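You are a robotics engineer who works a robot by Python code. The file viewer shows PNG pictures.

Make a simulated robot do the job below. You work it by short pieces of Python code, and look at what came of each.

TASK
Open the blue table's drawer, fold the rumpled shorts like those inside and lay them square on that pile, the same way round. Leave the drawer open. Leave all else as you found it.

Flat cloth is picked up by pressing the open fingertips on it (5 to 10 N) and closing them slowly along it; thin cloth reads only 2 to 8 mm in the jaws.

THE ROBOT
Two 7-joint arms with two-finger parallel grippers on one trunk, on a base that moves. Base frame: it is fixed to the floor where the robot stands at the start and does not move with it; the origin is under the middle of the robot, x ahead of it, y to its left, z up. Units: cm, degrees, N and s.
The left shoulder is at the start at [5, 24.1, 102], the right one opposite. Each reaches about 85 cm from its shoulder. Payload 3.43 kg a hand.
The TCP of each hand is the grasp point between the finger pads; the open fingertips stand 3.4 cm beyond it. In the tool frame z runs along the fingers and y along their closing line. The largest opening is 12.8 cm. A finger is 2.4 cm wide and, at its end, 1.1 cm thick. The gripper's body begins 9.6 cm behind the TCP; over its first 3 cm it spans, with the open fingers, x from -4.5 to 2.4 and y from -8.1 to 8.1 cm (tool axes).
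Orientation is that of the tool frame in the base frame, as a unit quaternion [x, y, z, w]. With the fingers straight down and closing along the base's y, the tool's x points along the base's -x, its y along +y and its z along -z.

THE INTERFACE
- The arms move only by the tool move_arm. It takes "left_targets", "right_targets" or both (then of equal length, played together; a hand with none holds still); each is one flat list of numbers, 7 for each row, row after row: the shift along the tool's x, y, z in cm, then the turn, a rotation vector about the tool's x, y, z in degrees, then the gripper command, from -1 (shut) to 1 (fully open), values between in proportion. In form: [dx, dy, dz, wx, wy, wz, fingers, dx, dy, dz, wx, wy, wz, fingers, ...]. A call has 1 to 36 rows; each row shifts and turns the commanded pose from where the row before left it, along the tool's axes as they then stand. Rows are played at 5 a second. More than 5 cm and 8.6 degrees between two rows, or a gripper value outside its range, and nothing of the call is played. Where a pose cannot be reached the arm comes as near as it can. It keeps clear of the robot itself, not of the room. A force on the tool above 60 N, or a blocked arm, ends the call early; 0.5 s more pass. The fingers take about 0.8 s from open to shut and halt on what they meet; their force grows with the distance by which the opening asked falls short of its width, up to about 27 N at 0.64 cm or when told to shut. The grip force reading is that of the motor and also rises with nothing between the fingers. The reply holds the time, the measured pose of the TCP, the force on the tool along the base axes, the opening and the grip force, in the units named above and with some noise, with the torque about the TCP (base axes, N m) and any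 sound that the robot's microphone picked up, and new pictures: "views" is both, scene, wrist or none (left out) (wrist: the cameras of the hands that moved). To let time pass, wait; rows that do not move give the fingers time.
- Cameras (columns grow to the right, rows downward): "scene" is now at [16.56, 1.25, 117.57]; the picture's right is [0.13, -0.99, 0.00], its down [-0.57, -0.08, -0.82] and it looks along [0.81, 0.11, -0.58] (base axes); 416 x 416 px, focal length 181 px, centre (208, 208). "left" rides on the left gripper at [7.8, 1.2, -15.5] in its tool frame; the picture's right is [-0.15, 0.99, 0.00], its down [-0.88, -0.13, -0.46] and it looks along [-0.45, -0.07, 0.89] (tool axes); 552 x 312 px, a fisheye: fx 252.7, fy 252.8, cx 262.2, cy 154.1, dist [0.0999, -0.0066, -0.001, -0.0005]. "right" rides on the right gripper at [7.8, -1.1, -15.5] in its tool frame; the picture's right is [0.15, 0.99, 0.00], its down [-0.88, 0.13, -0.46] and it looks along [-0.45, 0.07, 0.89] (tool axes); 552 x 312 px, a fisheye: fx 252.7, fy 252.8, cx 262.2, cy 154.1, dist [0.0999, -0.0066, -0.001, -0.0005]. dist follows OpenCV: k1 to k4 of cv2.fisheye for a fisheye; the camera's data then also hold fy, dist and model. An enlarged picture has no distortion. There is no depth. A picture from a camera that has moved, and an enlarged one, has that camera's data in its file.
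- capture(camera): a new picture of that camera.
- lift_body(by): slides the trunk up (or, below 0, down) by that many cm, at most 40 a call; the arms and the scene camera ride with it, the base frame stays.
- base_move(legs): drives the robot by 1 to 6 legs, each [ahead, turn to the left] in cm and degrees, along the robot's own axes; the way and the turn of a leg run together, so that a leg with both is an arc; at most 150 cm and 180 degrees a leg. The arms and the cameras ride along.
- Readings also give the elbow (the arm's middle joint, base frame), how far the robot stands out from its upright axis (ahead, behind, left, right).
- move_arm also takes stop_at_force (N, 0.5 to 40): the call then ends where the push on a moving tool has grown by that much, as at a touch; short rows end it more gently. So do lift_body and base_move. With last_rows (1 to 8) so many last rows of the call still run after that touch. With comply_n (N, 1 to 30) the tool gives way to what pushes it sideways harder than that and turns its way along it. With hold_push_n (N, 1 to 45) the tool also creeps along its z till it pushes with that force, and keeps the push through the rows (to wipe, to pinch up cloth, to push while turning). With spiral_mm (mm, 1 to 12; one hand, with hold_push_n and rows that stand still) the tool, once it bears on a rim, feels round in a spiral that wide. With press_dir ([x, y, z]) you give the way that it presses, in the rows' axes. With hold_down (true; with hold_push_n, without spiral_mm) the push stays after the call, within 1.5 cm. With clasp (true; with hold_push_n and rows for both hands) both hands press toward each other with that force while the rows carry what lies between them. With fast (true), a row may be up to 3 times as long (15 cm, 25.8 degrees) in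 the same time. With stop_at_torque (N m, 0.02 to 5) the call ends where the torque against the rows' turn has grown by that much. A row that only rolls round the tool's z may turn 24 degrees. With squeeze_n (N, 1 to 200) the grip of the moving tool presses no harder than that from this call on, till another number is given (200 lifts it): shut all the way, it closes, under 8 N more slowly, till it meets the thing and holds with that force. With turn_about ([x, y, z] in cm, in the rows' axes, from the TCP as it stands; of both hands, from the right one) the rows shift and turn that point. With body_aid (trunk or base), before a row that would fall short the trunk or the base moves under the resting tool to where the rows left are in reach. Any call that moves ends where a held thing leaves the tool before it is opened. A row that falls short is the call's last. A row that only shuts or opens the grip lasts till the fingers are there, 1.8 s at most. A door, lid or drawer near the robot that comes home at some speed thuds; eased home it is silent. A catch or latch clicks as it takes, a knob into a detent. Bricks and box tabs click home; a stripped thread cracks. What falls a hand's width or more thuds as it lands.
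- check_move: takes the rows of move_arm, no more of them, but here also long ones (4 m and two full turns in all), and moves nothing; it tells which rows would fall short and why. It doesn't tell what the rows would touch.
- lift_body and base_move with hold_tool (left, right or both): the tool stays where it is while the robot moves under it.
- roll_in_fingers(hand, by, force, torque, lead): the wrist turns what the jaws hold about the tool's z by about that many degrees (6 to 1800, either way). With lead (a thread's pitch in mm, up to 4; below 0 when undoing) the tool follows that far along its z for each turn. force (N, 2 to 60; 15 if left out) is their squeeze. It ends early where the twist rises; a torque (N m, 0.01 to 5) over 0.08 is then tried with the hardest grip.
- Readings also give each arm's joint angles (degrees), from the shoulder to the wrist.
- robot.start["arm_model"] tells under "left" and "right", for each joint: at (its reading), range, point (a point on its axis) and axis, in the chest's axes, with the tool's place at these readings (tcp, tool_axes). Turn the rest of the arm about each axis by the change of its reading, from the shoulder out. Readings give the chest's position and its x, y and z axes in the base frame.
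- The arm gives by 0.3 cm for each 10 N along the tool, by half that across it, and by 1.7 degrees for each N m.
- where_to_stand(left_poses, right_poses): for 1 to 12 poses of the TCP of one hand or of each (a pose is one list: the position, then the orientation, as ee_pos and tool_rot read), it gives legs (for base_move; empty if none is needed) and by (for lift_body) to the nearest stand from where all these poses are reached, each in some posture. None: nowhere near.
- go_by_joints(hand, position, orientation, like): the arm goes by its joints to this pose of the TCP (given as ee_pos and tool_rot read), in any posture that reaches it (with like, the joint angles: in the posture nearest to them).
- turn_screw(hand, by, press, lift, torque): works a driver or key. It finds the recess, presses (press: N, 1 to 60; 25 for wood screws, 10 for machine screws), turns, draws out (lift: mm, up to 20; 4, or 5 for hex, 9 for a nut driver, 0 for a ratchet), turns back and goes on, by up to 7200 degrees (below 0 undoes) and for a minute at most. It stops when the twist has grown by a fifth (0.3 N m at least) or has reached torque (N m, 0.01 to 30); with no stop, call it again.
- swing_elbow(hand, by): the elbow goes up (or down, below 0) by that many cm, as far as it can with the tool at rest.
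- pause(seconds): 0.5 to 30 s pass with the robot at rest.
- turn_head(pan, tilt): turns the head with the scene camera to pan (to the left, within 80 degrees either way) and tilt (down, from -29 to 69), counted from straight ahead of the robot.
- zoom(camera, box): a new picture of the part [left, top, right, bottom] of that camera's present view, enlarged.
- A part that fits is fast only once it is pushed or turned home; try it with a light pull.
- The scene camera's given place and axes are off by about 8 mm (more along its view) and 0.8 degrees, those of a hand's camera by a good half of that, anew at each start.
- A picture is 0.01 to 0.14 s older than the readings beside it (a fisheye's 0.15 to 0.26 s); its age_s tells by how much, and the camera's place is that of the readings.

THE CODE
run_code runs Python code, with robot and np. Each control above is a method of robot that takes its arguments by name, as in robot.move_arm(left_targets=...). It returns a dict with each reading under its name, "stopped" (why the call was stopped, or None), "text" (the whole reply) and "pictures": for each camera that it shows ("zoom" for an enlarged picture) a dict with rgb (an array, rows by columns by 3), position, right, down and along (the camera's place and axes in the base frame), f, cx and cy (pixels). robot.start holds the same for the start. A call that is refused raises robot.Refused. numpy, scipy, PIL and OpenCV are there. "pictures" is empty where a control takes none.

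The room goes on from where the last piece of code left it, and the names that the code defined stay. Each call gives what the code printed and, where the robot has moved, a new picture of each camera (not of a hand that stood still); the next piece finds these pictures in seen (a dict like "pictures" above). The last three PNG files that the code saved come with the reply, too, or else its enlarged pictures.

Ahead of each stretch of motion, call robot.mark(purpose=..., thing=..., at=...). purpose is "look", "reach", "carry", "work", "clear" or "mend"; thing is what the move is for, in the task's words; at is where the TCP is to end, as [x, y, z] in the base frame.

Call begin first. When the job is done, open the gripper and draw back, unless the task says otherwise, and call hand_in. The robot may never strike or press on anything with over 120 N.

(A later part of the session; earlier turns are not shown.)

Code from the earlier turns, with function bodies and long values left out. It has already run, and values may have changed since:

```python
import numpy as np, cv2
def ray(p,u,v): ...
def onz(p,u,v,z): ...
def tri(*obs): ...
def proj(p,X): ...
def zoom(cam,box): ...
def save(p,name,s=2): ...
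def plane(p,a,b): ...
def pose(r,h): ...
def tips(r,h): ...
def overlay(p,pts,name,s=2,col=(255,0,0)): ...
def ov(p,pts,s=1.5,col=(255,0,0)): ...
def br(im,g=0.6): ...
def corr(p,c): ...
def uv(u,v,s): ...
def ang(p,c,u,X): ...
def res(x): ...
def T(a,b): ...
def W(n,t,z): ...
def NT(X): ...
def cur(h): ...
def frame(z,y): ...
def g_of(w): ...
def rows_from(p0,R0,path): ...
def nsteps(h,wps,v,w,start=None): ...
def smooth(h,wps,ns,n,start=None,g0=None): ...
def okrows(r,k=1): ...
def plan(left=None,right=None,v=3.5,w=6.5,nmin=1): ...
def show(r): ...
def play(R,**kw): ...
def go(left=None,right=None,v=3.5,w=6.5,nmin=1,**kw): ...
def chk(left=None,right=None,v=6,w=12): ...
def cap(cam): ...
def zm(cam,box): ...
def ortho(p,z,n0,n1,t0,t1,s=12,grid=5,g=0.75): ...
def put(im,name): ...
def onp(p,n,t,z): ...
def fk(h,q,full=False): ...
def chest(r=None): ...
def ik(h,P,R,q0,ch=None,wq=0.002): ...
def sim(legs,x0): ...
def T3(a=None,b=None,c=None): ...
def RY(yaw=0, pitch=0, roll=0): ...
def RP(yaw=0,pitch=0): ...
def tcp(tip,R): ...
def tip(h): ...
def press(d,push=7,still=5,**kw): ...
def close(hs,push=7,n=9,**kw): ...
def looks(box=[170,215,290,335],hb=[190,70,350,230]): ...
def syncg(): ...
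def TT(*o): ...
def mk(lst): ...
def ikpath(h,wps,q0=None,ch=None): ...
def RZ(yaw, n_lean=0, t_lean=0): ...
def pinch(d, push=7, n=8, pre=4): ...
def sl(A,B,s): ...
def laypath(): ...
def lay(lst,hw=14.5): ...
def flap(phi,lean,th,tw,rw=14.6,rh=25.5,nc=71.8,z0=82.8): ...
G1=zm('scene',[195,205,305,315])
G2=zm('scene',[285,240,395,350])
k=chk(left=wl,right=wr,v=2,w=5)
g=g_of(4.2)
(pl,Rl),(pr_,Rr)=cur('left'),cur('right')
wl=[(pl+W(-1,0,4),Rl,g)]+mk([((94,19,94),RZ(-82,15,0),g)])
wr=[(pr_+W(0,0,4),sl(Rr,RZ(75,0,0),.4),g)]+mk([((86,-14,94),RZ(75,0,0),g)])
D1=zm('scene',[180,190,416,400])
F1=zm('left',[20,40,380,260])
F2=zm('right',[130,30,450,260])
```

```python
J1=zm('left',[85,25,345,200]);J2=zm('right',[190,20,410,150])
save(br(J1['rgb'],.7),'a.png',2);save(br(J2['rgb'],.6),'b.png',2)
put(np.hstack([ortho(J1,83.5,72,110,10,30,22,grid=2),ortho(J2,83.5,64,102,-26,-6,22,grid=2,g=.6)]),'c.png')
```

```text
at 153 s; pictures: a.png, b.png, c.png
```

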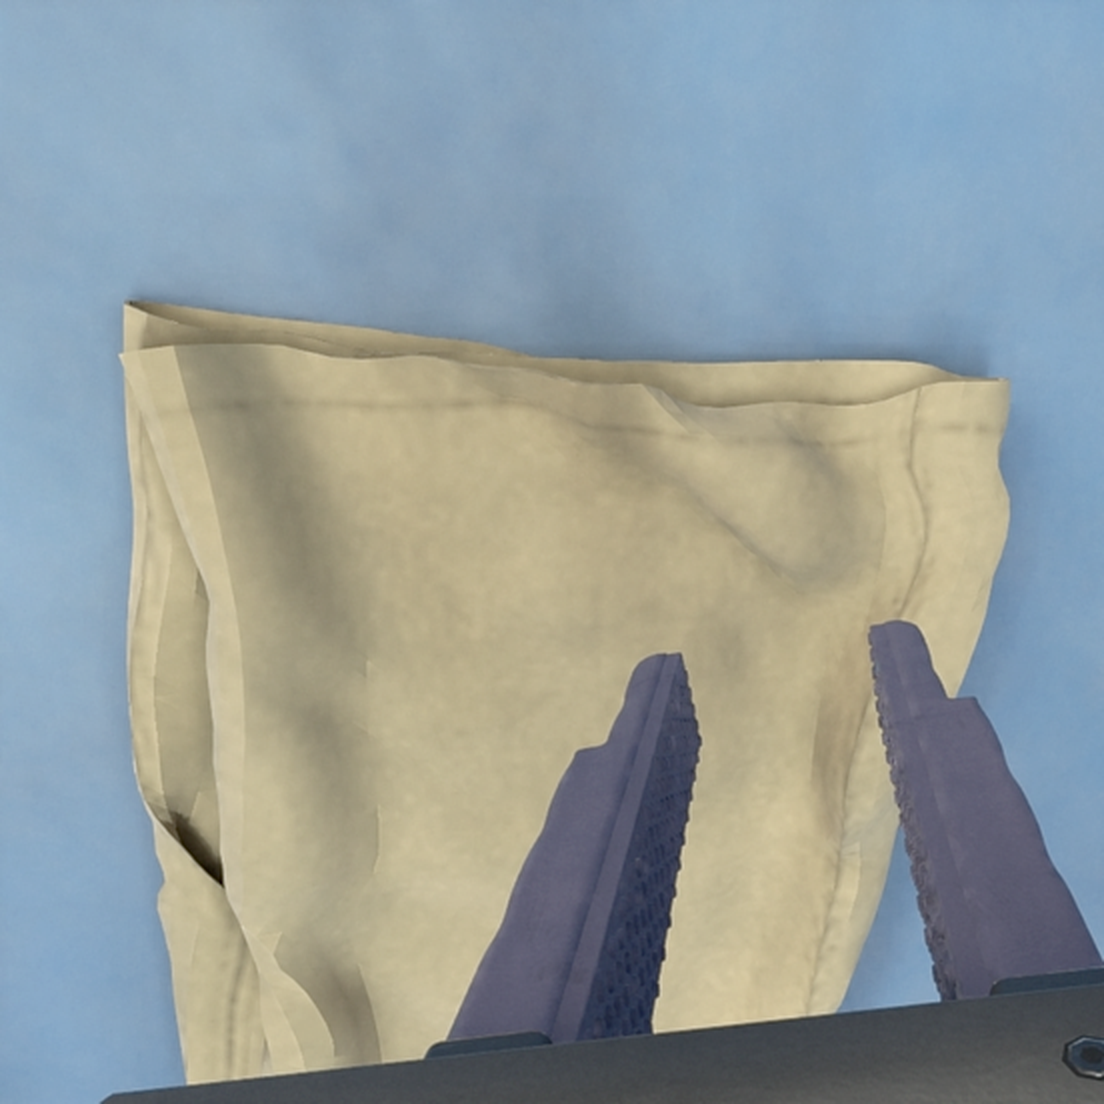

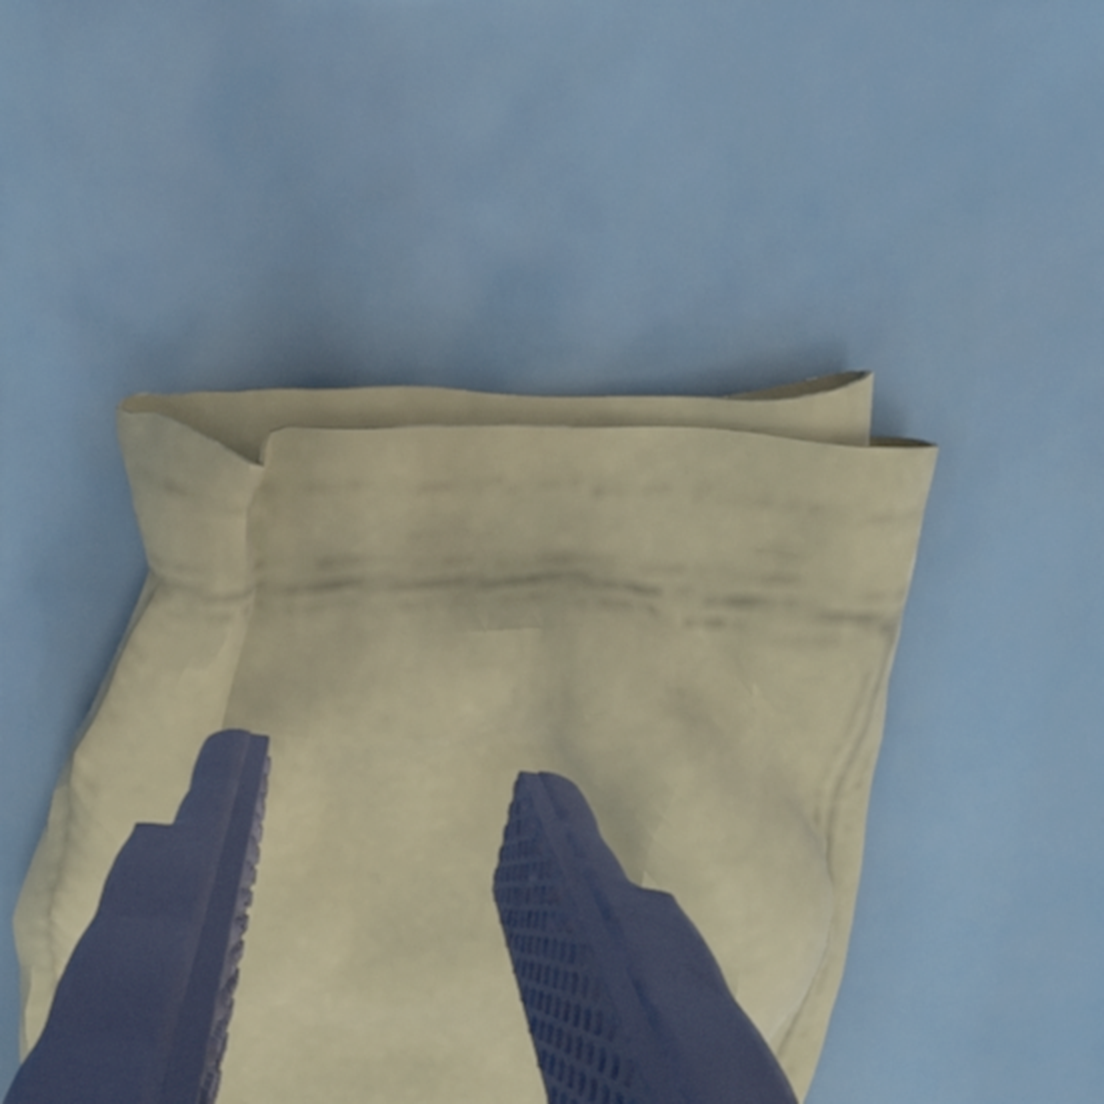

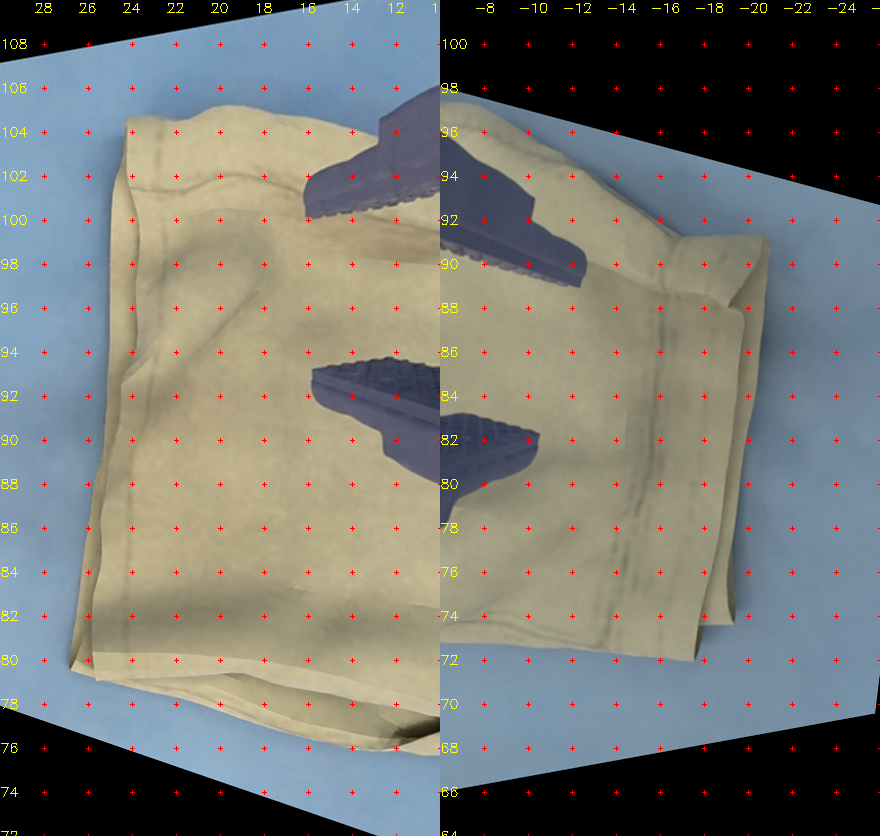

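```python
RG=RZ(-6,0,8);g=g_of(5.5)
wr=mk([((83.3,-18.8,89),RZ(5,0,6),g),((83,-18.1,85),RG,g)])
wl=mk([((82,33,99),RZ(-65,8,0),g_of(6)),((68,42,99),RZ(-45,0,0),g_of(6))])
def arc(phi,h=20.5):
    a=np.radians(phi);s=-23.3*np.cos(a)
    return (85.85+0.122*s,6.6+0.9925*s,83.2+h*np.sin(a))
A=[(arc(15),RZ(-6,0,10),-1),(arc(45),RZ(-6,2,14),-1),(arc(80),RZ(-6,5,14),-1),(arc(115),RZ(-6,8,10),-1),(arc(150),RZ(-6,11,5),-1),(arc(172),RZ(-6,13,3),-1)]
k=chk(right=wr+mk(A),v=4,w=8)
robot.mark(purpose='reach',thing='waistband of the shorts',at=list(W(83,-18,86)))
r=go(left=wl,right=wr,v=3,w=7.2)
r=press({'right':2.0},still=4,push=8)
F2=zm('right',[170,50,370,230]);save(br(F2['rgb'],.6),'a.png',1.6)
D1=zm('scene',[300,240,416,356]);save(br(D1['rgb'],.75),'b.png',2)
```

```text
28 right hand would fall short: row 20, 21, 22, 23, 24, 25, 26, 27, 28 (row 20: the arm would meet the other arm; short by 0.7 cm and 0.0 degrees; another posture of the arm reaches the last pose; with body_aid the robot looks for a place from which the rows are in reach)
t 156.5 stopped None
  left [ 68.08  42.01 102.65] F [ 2.7 -2.4  1.9] open 5.88 gf 0.1 q [99.4, 58.7, -83.9, 121.5, 101.4, -99.5, 16.9] elb [ 52.49  67.13 121.  ]
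  right [ 83.07 -18.56  88.36] F [-0.05 -0.09  1.7 ] open 5.5 gf 0.1 q [97.1, 58.3, -111.8, 82.3, 103.6, -71.8, 28.0] elb [ 55.77 -31.92 119.3 ]
   left joints allow a turn about the tool's z of: [190.0, -150.0] | right joints allow a turn about the tool's z of: [140.0, -200.0]
t 158.2 stopped None
  left [ 68.12  42.02 102.64] F [ 2.52 -2.53  1.7 ] open 5.88 gf 0.0 q [99.4, 58.6, -84.0, 121.3, 101.4, -99.6, 16.7] elb [ 52.58  67.08 121.  ]
  right [ 82.98 -18.26  86.16] F [0.2  1.47 1.7 ] open 5.5 gf 0.0 q [94.3, 57.5, -111.9, 81.8, 102.7, -69.2, 28.2] elb [ 56.14 -31.66 118.5 ]
   right joints allow a turn about the tool's z of: [140.0, -200.0]
  tip right [ 82.98 -17.79  82.79]
at 158 s; pictures: scene, right, left, a.png, b.png
```

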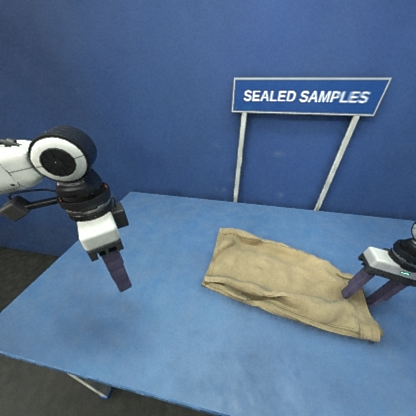

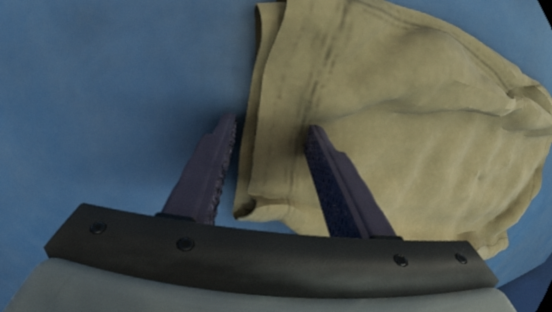

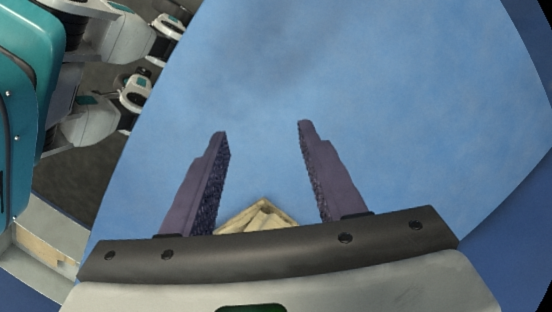

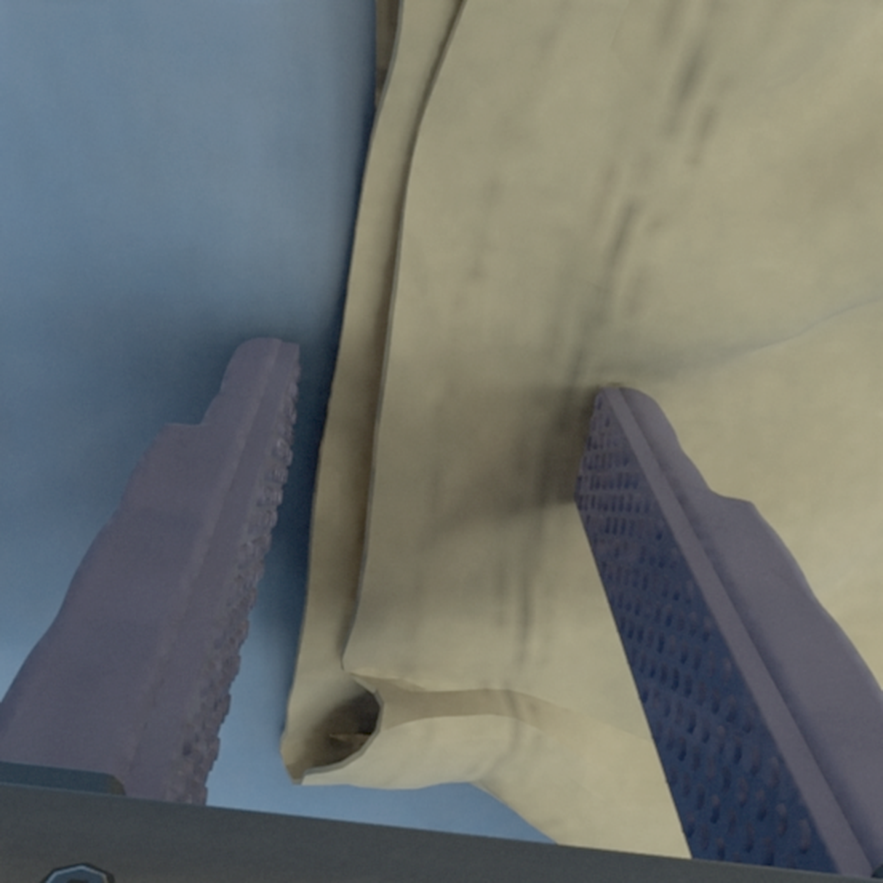

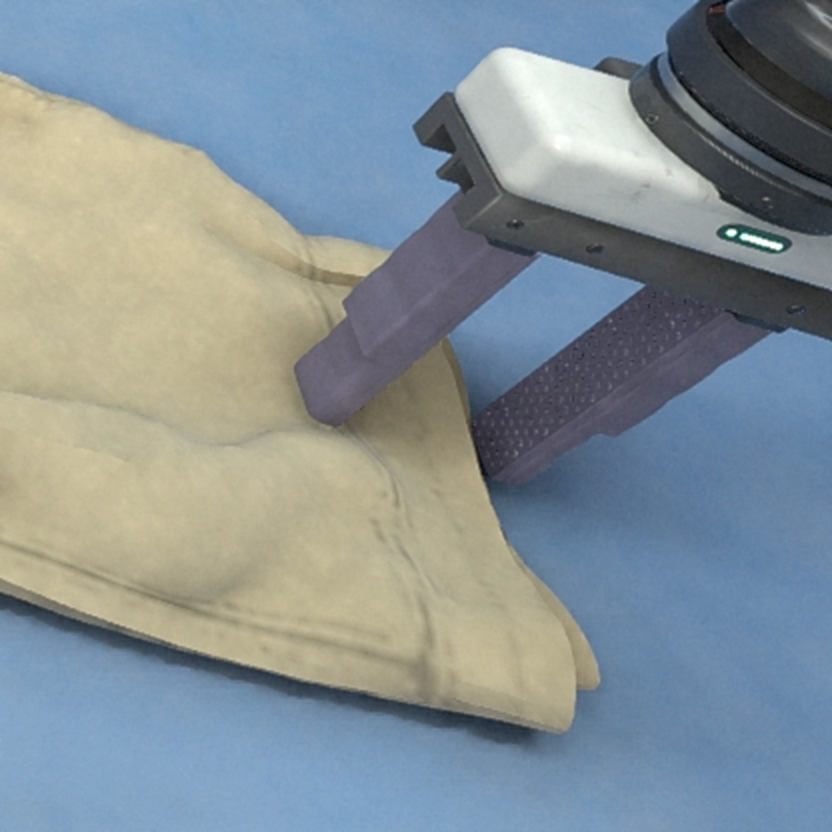

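```python
r=pinch({'right':1.6},push=8,pre=5)
F2=zm('right',[190,20,370,200]);save(br(F2['rgb'],.6),'a.png',1.6)
D1=zm('scene',[300,240,416,356]);save(br(D1['rgb'],.75),'b.png',2)
```

```text
t 161.5 stopped None
  left [ 68.06  42.05 102.65] F [ 2.12 -2.66  1.6 ] open 5.88 gf 0.1 q [99.3, 58.6, -84.0, 121.3, 101.4, -99.6, 16.7] elb [ 52.58  67.08 121.  ]
  right [ 83.26 -16.5   85.81] F [-0.5  -0.31  8.2 ] open 0.7 gf 3.3 q [93.4, 55.8, -111.3, 82.2, 102.3, -68.3, 30.4] elb [ 56.9  -31.04 118.3 ]
   right joints allow a turn about the tool's z of: [140.0, -200.0]
  tip right [ 83.28 -16.03  82.44]
at 162 s; pictures: scene, right, a.png, b.png
```

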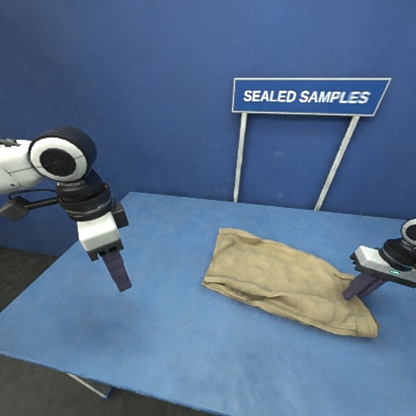

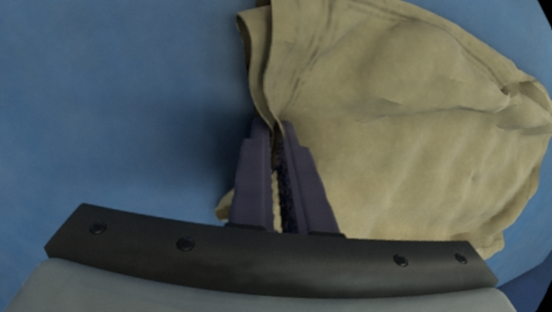

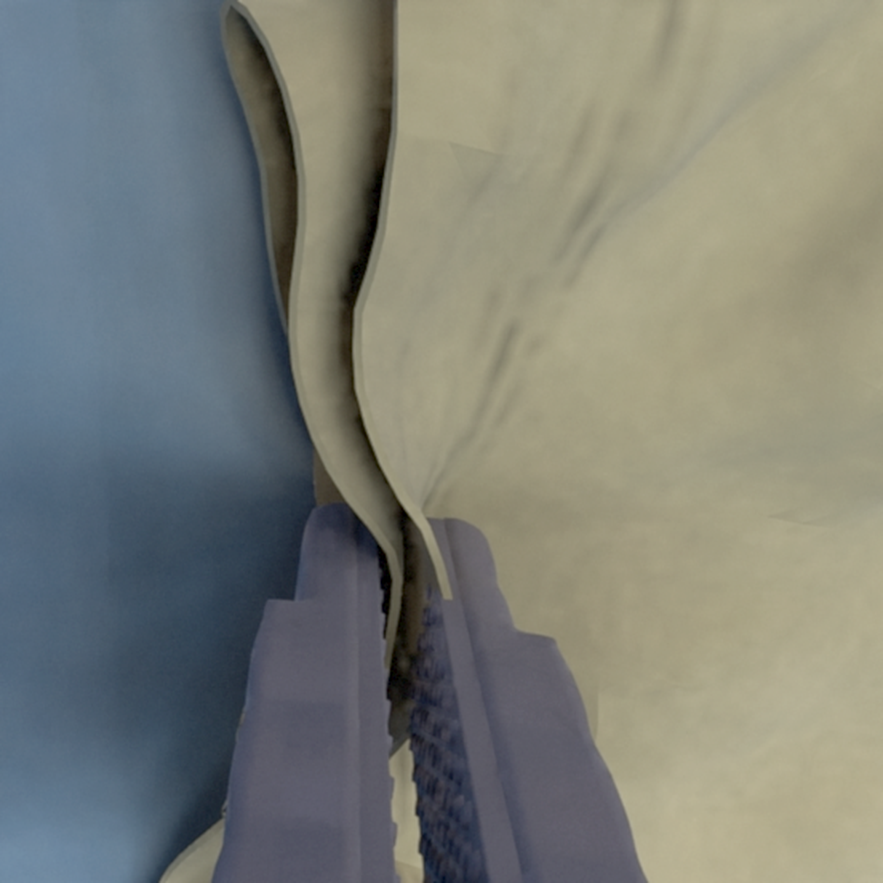

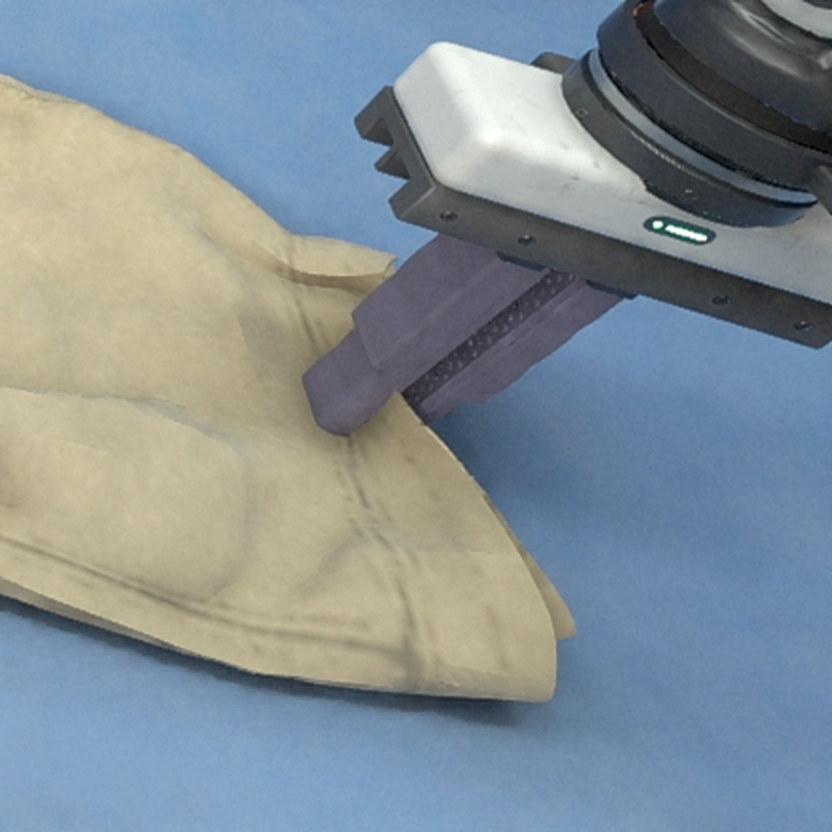

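```python
robot.mark(purpose='work',thing='shorts',at=list(W(88.7,29.8,88)))
r=go(right=mk([(arc(20),RZ(-6,0,10),-1)]),v=1.6)
F2=zm('right',[150,0,400,200]);save(br(F2['rgb'],.6),'a.png',1.8)
D1=zm('scene',[290,230,416,356]);save(br(D1['rgb'],.7),'b.png',2.2)
```

```text
t 163.1 stopped None
  left [ 68.11  42.01 102.66] F [ 2.12 -2.44  1.4 ] open 5.88 gf 0.1 q [99.4, 58.6, -83.9, 121.3, 101.4, -99.6, 16.7] elb [ 52.58  67.08 121.  ]
  right [ 83.11 -15.73  93.19] F [ 1.52 -0.33 -1.5 ] open 0.42 gf 26.8 q [99.7, 57.7, -106.6, 84.6, 105.1, -78.0, 31.9] elb [ 55.91 -31.66 120.3 ]
   right joints allow a turn about the tool's z of: [140.0, -200.0]
at 163 s; pictures: scene, right, a.png, b.png
```

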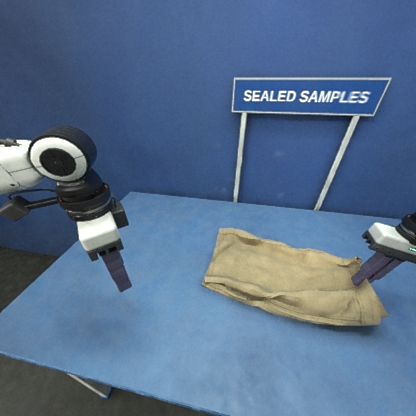

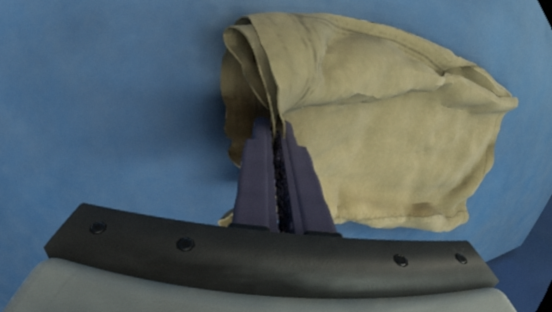

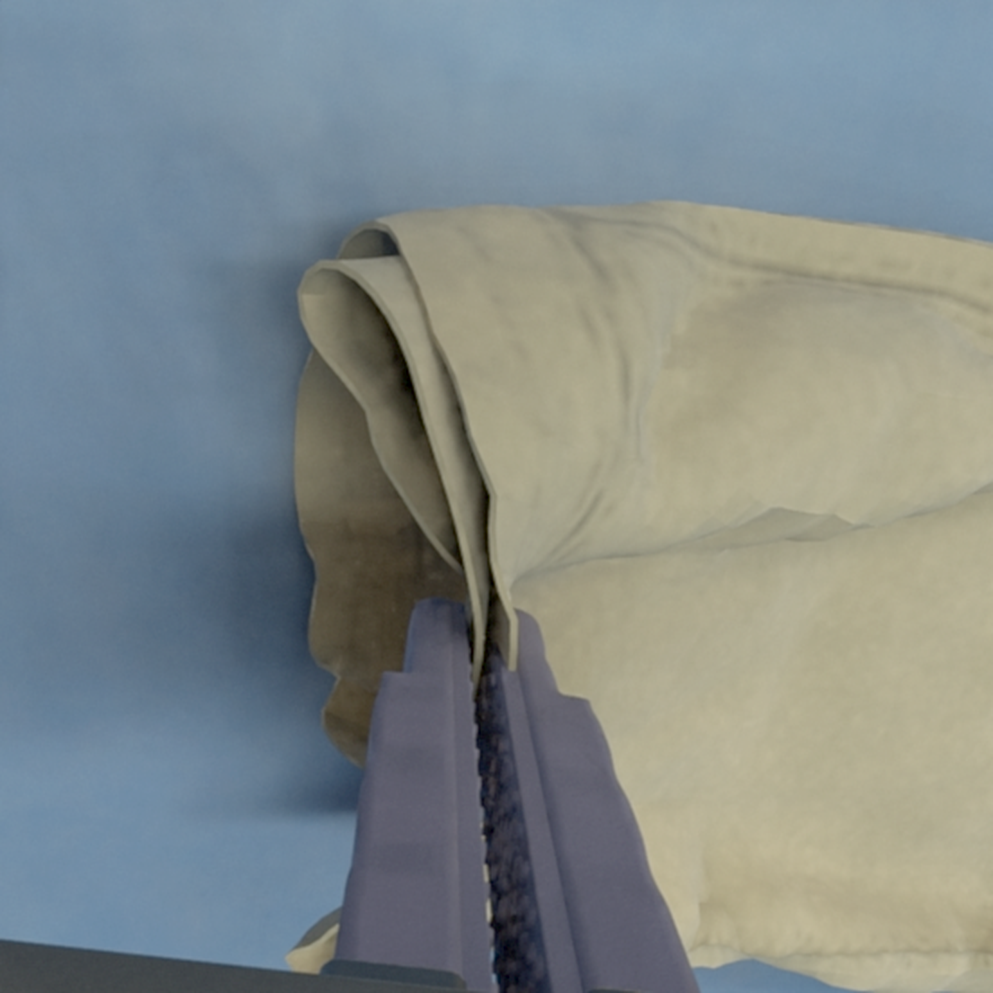

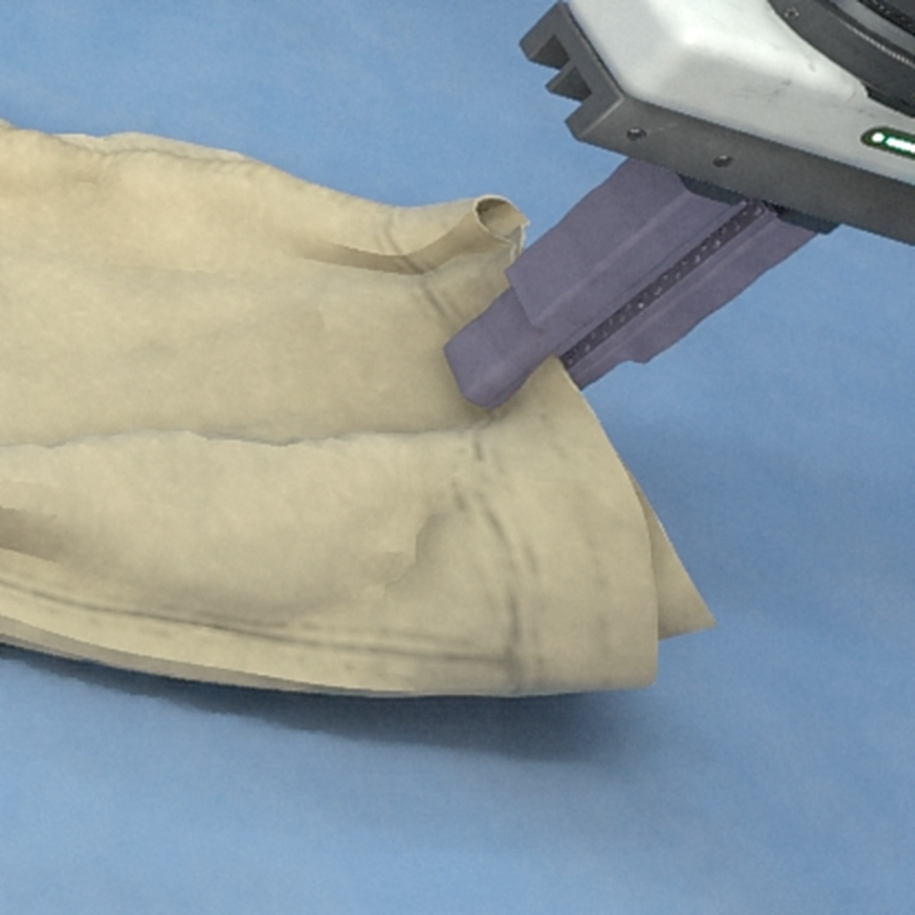

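```python
A=[(arc(48),RZ(-6,2,12),-1),(arc(80),RZ(-6,5,12),-1),(arc(115),RZ(-6,8,9),-1),(arc(150),RZ(-6,11,5),-1)]
k=chk(right=mk(A+[(arc(172),RZ(-6,13,3),-1)]),v=3,w=6)
if 'every row' in k['text']:
    r=go(right=mk(A),v=2.4)
    F2=zm('right',[0,0,400,200]);save(br(F2['rgb'],.6),'a.png',1.8)
    D1=zm('scene',[160,190,330,360]);save(br(D1['rgb'],.7),'b.png',2.4)
    put(ortho(D1,85,66,112,-4,42,18),'c.png')
```

```text
21 every row is in reach
t 168.0 stopped None
  left [ 68.12  42.01 102.65] F [ 1.42 -0.95  1.4 ] open 5.88 gf 0.1 q [99.3, 58.6, -84.0, 121.3, 101.4, -99.6, 16.7] elb [ 52.58  67.08 121.  ]
  right [87.51 26.33 96.72] F [ 0.54 -0.05 -0.2 ] open 0.42 gf 27.4 q [101.3, -6.1, -106.3, 56.9, 101.4, -72.5, 69.1] elb [ 67.16  -1.01 123.4 ]
   right joints allow a turn about the tool's z of: [100.0, -240.0]
at 168 s; pictures: scene, right, a.png, b.png, c.png
```

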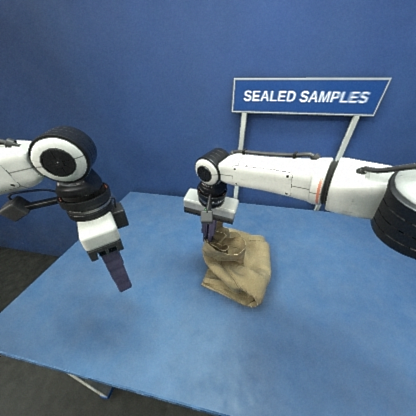

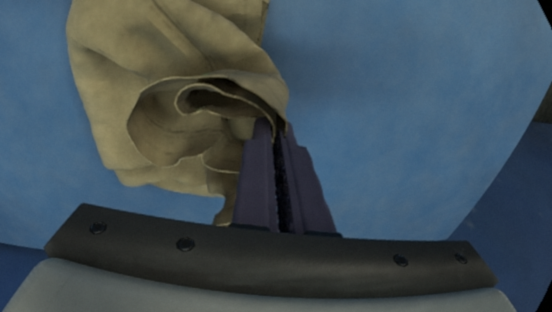

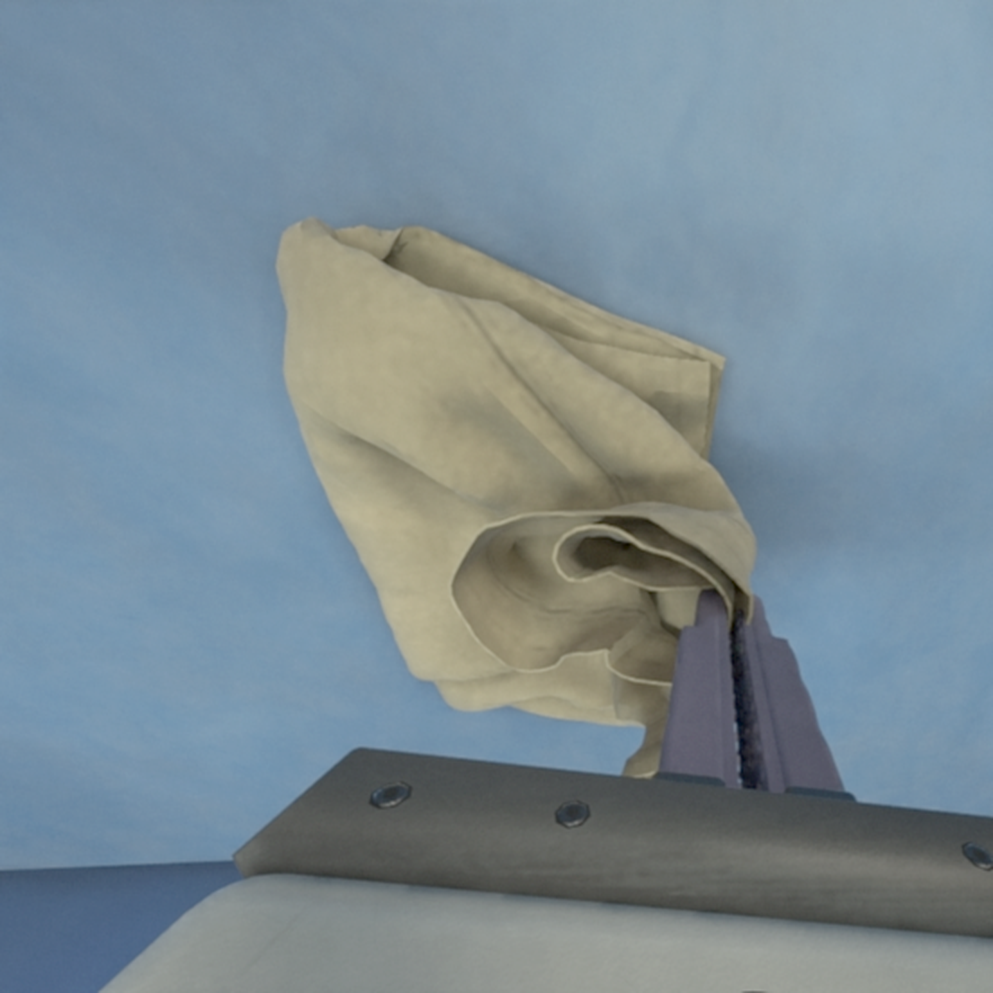

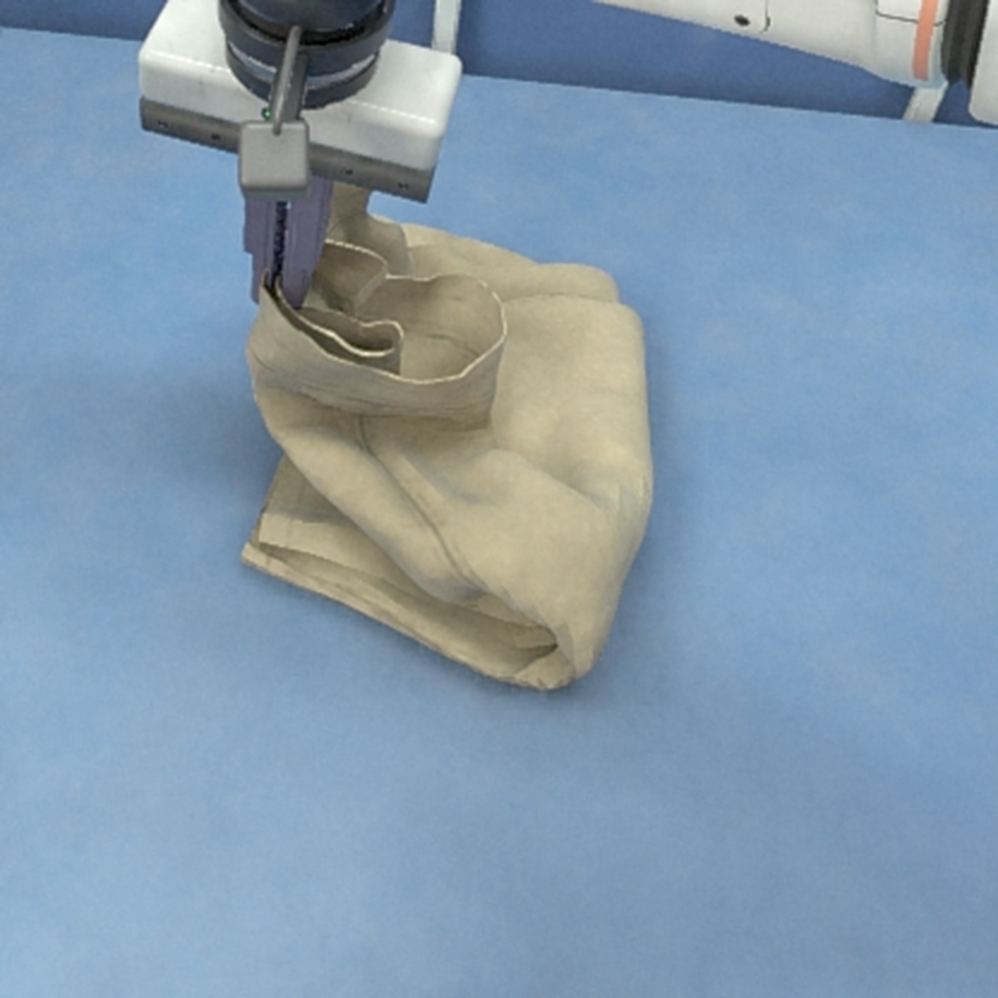

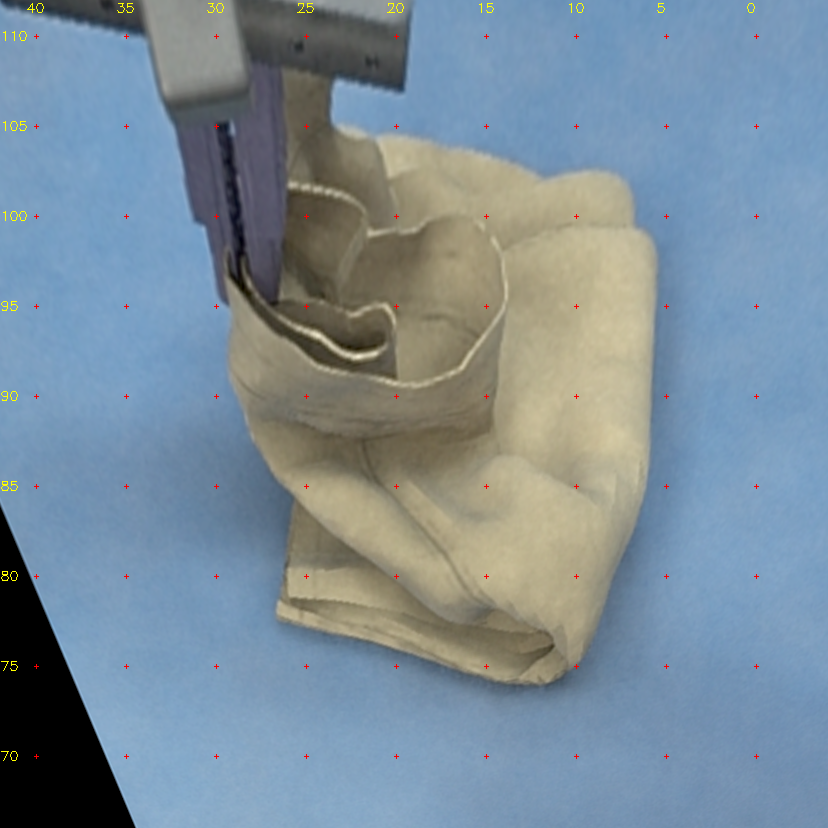

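```python
for nl,tl,yw in [(28,-12,-20),(32,-16,-20),(35,-20,-20),(25,-8,-20)]:
    print(nl,tl,end=' ');chk(right=mk([((88.5,28.5,90),RZ(yw*.7,nl*.8,tl*.6),-1),((88.7,29.5,85.6),RZ(yw,nl,tl),-1)]),v=2,w=5)
F2=zm('right',[100,50,330,230]);save(br(F2['rgb'],.6),'a.png',1.8)
```

```text
28 -12 7 right hand would fall short: row 5, 6, 7 (row 5: the arm would meet the robot's body; short by 0.3 cm and 1.0 degrees; no clear posture reaches the last pose from here; it does with the base 10.0 cm ahead and 0.0 to the left and the trunk moved by -15.0; it does with the tool turned by [8.0, 12.0, 5.0] degrees about the base axes; with body_aid the robot looks for a place from which the rows are in reach)
32 -16 8 right hand would fall short: row 6, 7, 8 (row 6: the arm would meet the robot's body; short by 1.4 cm and 3.0 degrees; no clear posture reaches the last pose from here; it does with the tool turned by [7.0, 12.0, 5.0] degrees about the base axes; with body_aid the robot looks for a place from which the rows are in reach)
35 -20 9 right hand would fall short: row 6, 7, 8, 9 (row 6: the arm would meet the robot's body; short by 0.7 cm and 3.0 degrees; no clear posture reaches the last pose from here; it does with the tool turned by [7.0, 12.0, 6.0] degrees about the base axes; with body_aid the robot looks for a place from which the rows are in reach)
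25 -8 7 right hand would fall short: row 7 (row 7: the arm would meet the robot's body; short by 1.3 cm and 2.0 degrees; no clear posture reaches the last pose from here; it does with the base 10.0 cm ahead and 0.0 to the left; it does with the tool turned by [8.0, 12.0, 5.0] degrees about the base axes; with body_aid the robot looks for a place from which the rows are in reach)
at 168 s; pictures: scene, a.png
```

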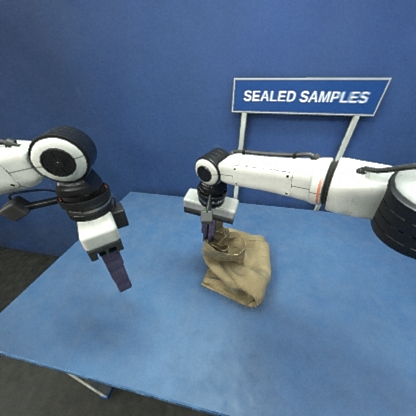

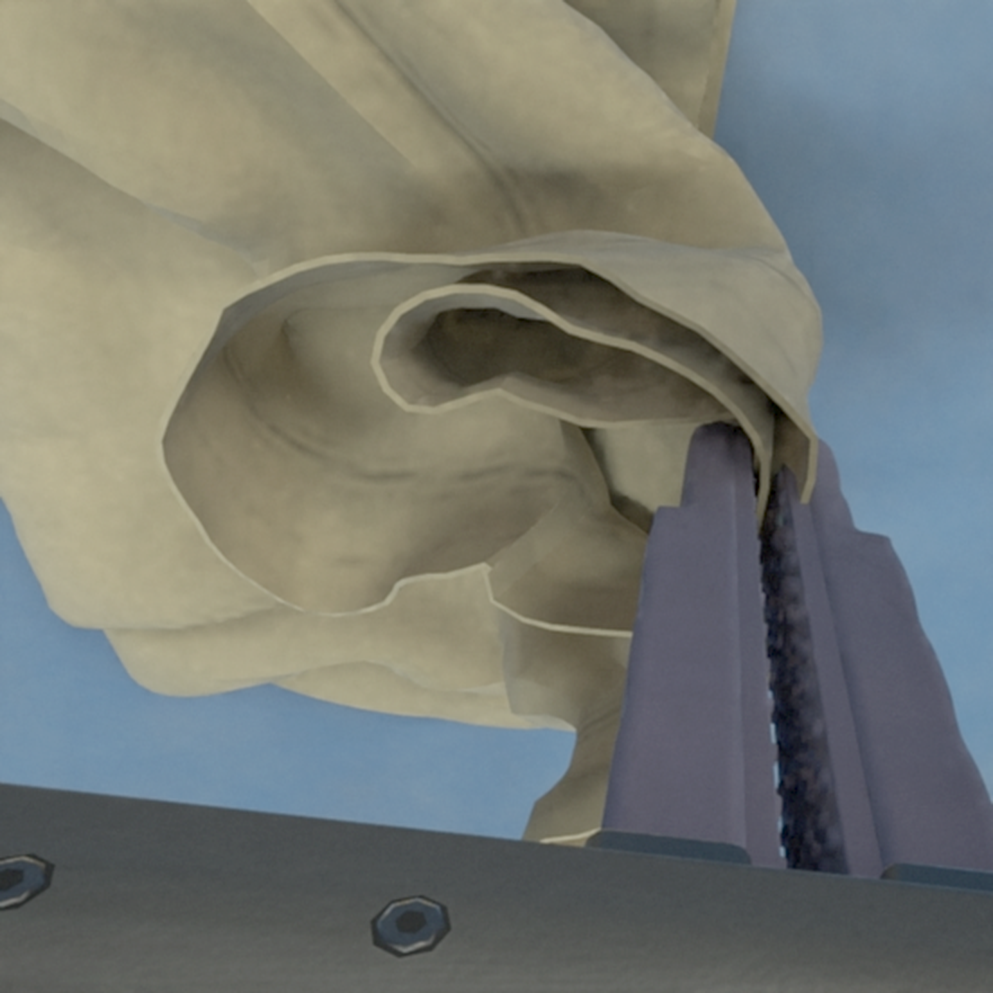

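```python
wr=mk([((88.0,28.3,90.5),RZ(-35,16,2),-1),((88.0,29.3,87.5),RZ(-55,18,2),-1)])
k=chk(right=wr,v=2,w=5)
if 'every row' in k['text']:
    r=go(right=wr,v=2,w=7)
    F2=zm('right',[60,0,420,230]);save(br(F2['rgb'],.6),'a.png',1.8)
    D1=zm('scene',[160,190,330,360]);save(br(D1['rgb'],.7),'b.png',2.4)
```

```text
11 every row is in reach
t 170.4 stopped None
  left [ 68.12  42.02 102.64] F [ 1.6  -1.27  1.4 ] open 5.88 gf 0.1 q [99.4, 58.6, -84.0, 121.3, 101.4, -99.6, 16.7] elb [ 52.58  67.08 121.  ]
  right [86.99 29.17 90.66] F [-0.99 -0.62  0.9 ] open 0.45 gf 26.7 q [98.8, -13.1, -115.7, 57.2, 95.7, -63.8, 128.2] elb [ 66.44   2.62 121.5 ]
   right joints allow a turn about the tool's z of: [40.0, -300.0]
at 170 s; pictures: scene, right, a.png, b.png
```

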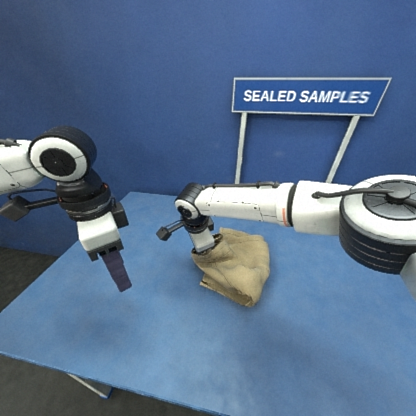

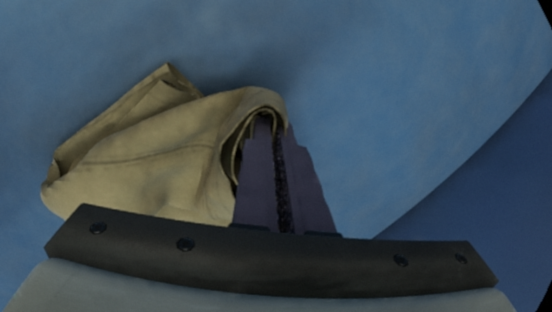

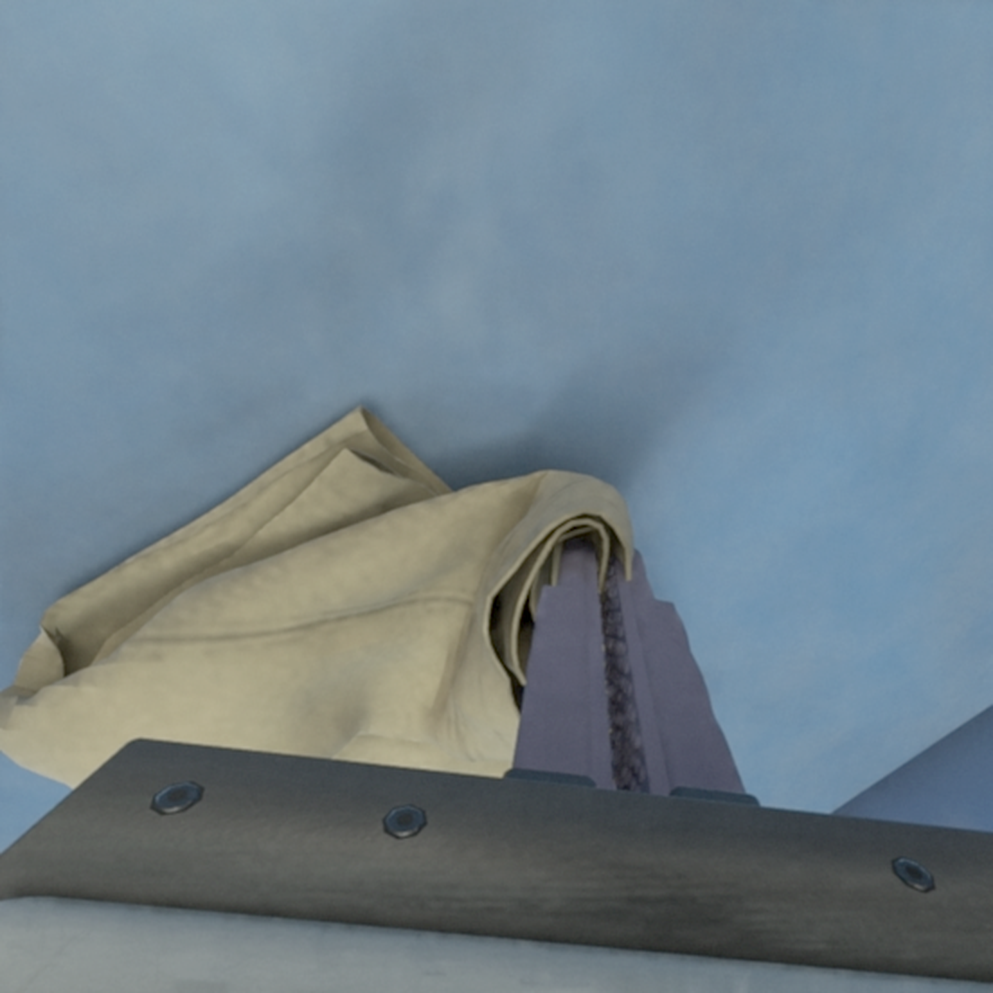

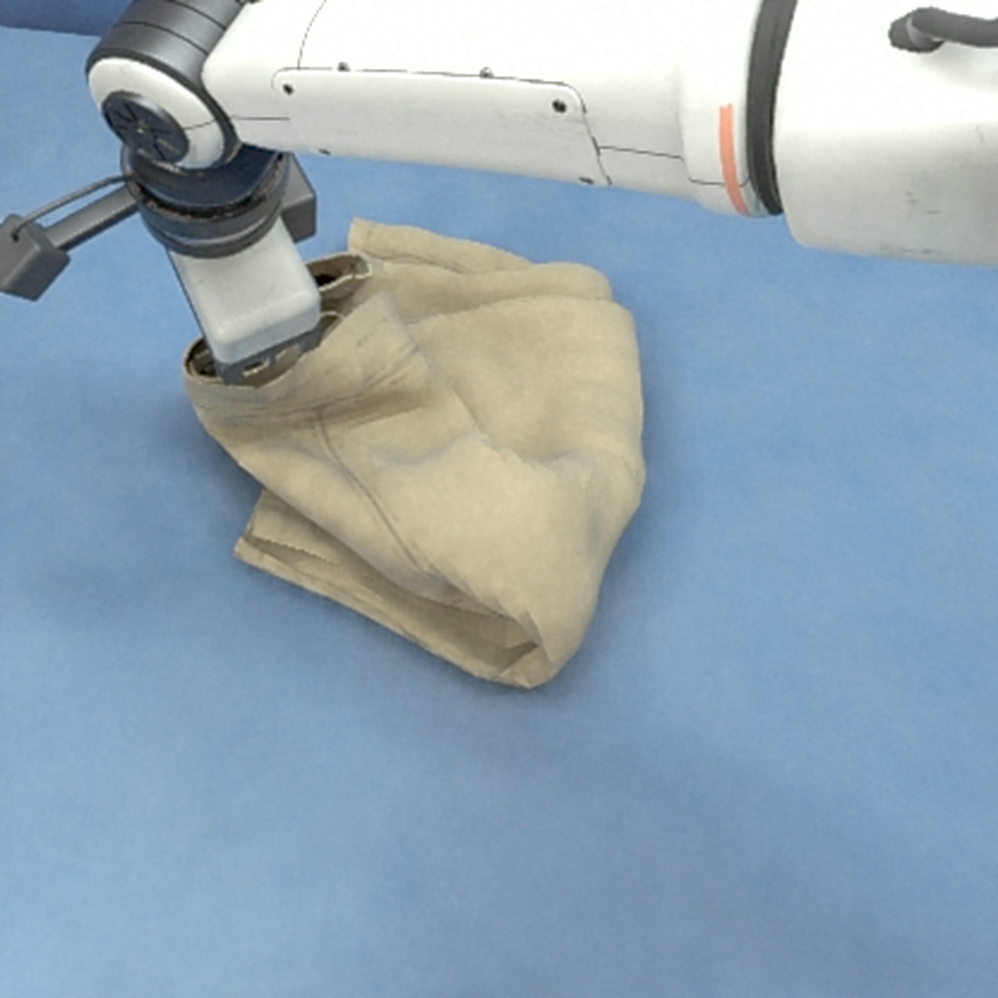

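```python
robot.mark(purpose='mend',thing='shorts',at=list(W(83.2,-17,87.5)))
A=[(arc(150),RZ(-15,11,5),-1),(arc(115,21.5),RZ(-6,8,10),-1),(arc(80,22),RZ(-6,4,16),-1),(arc(48,22),RZ(-6,1,22),-1),((83.3,-15.3,91.5),RZ(-6,0,28),-1),((83.1,-17.0,84.6),RZ(-6,0,30),-1)]
k=chk(right=mk(A),v=3,w=6)
if 'every row' in k['text']:
    r=go(right=mk(A),v=2.6,w=7)
    F2=zm('right',[150,0,500,230]);save(br(F2['rgb'],.6),'a.png',1.8)
    D1=zm('scene',[180,190,416,400]);save(br(D1['rgb'],.75),'b.png',2.5)
    put(ortho(D1,84,64,114,-26,36,16),'c.png')
```

```text
28 every row is in reach
t 176.6 stopped None
  left [ 68.12  42.02 102.64] F [ 1.82 -1.05  1.9 ] open 5.88 gf 0.2 q [99.3, 58.6, -84.0, 121.3, 101.3, -99.5, 16.7] elb [ 52.58  67.08 121.  ]
  right [ 83.23 -18.78  87.7 ] F [0.59 0.49 0.7 ] open 0.42 gf 26.5 q [84.4, 61.6, -100.2, 68.8, 123.8, -72.7, 5.8] elb [ 54.29 -32.85 115.9 ]
   right joints allow a turn about the tool's z of: [170.0, -180.0]
at 177 s; pictures: scene, right, a.png, b.png, c.png
```

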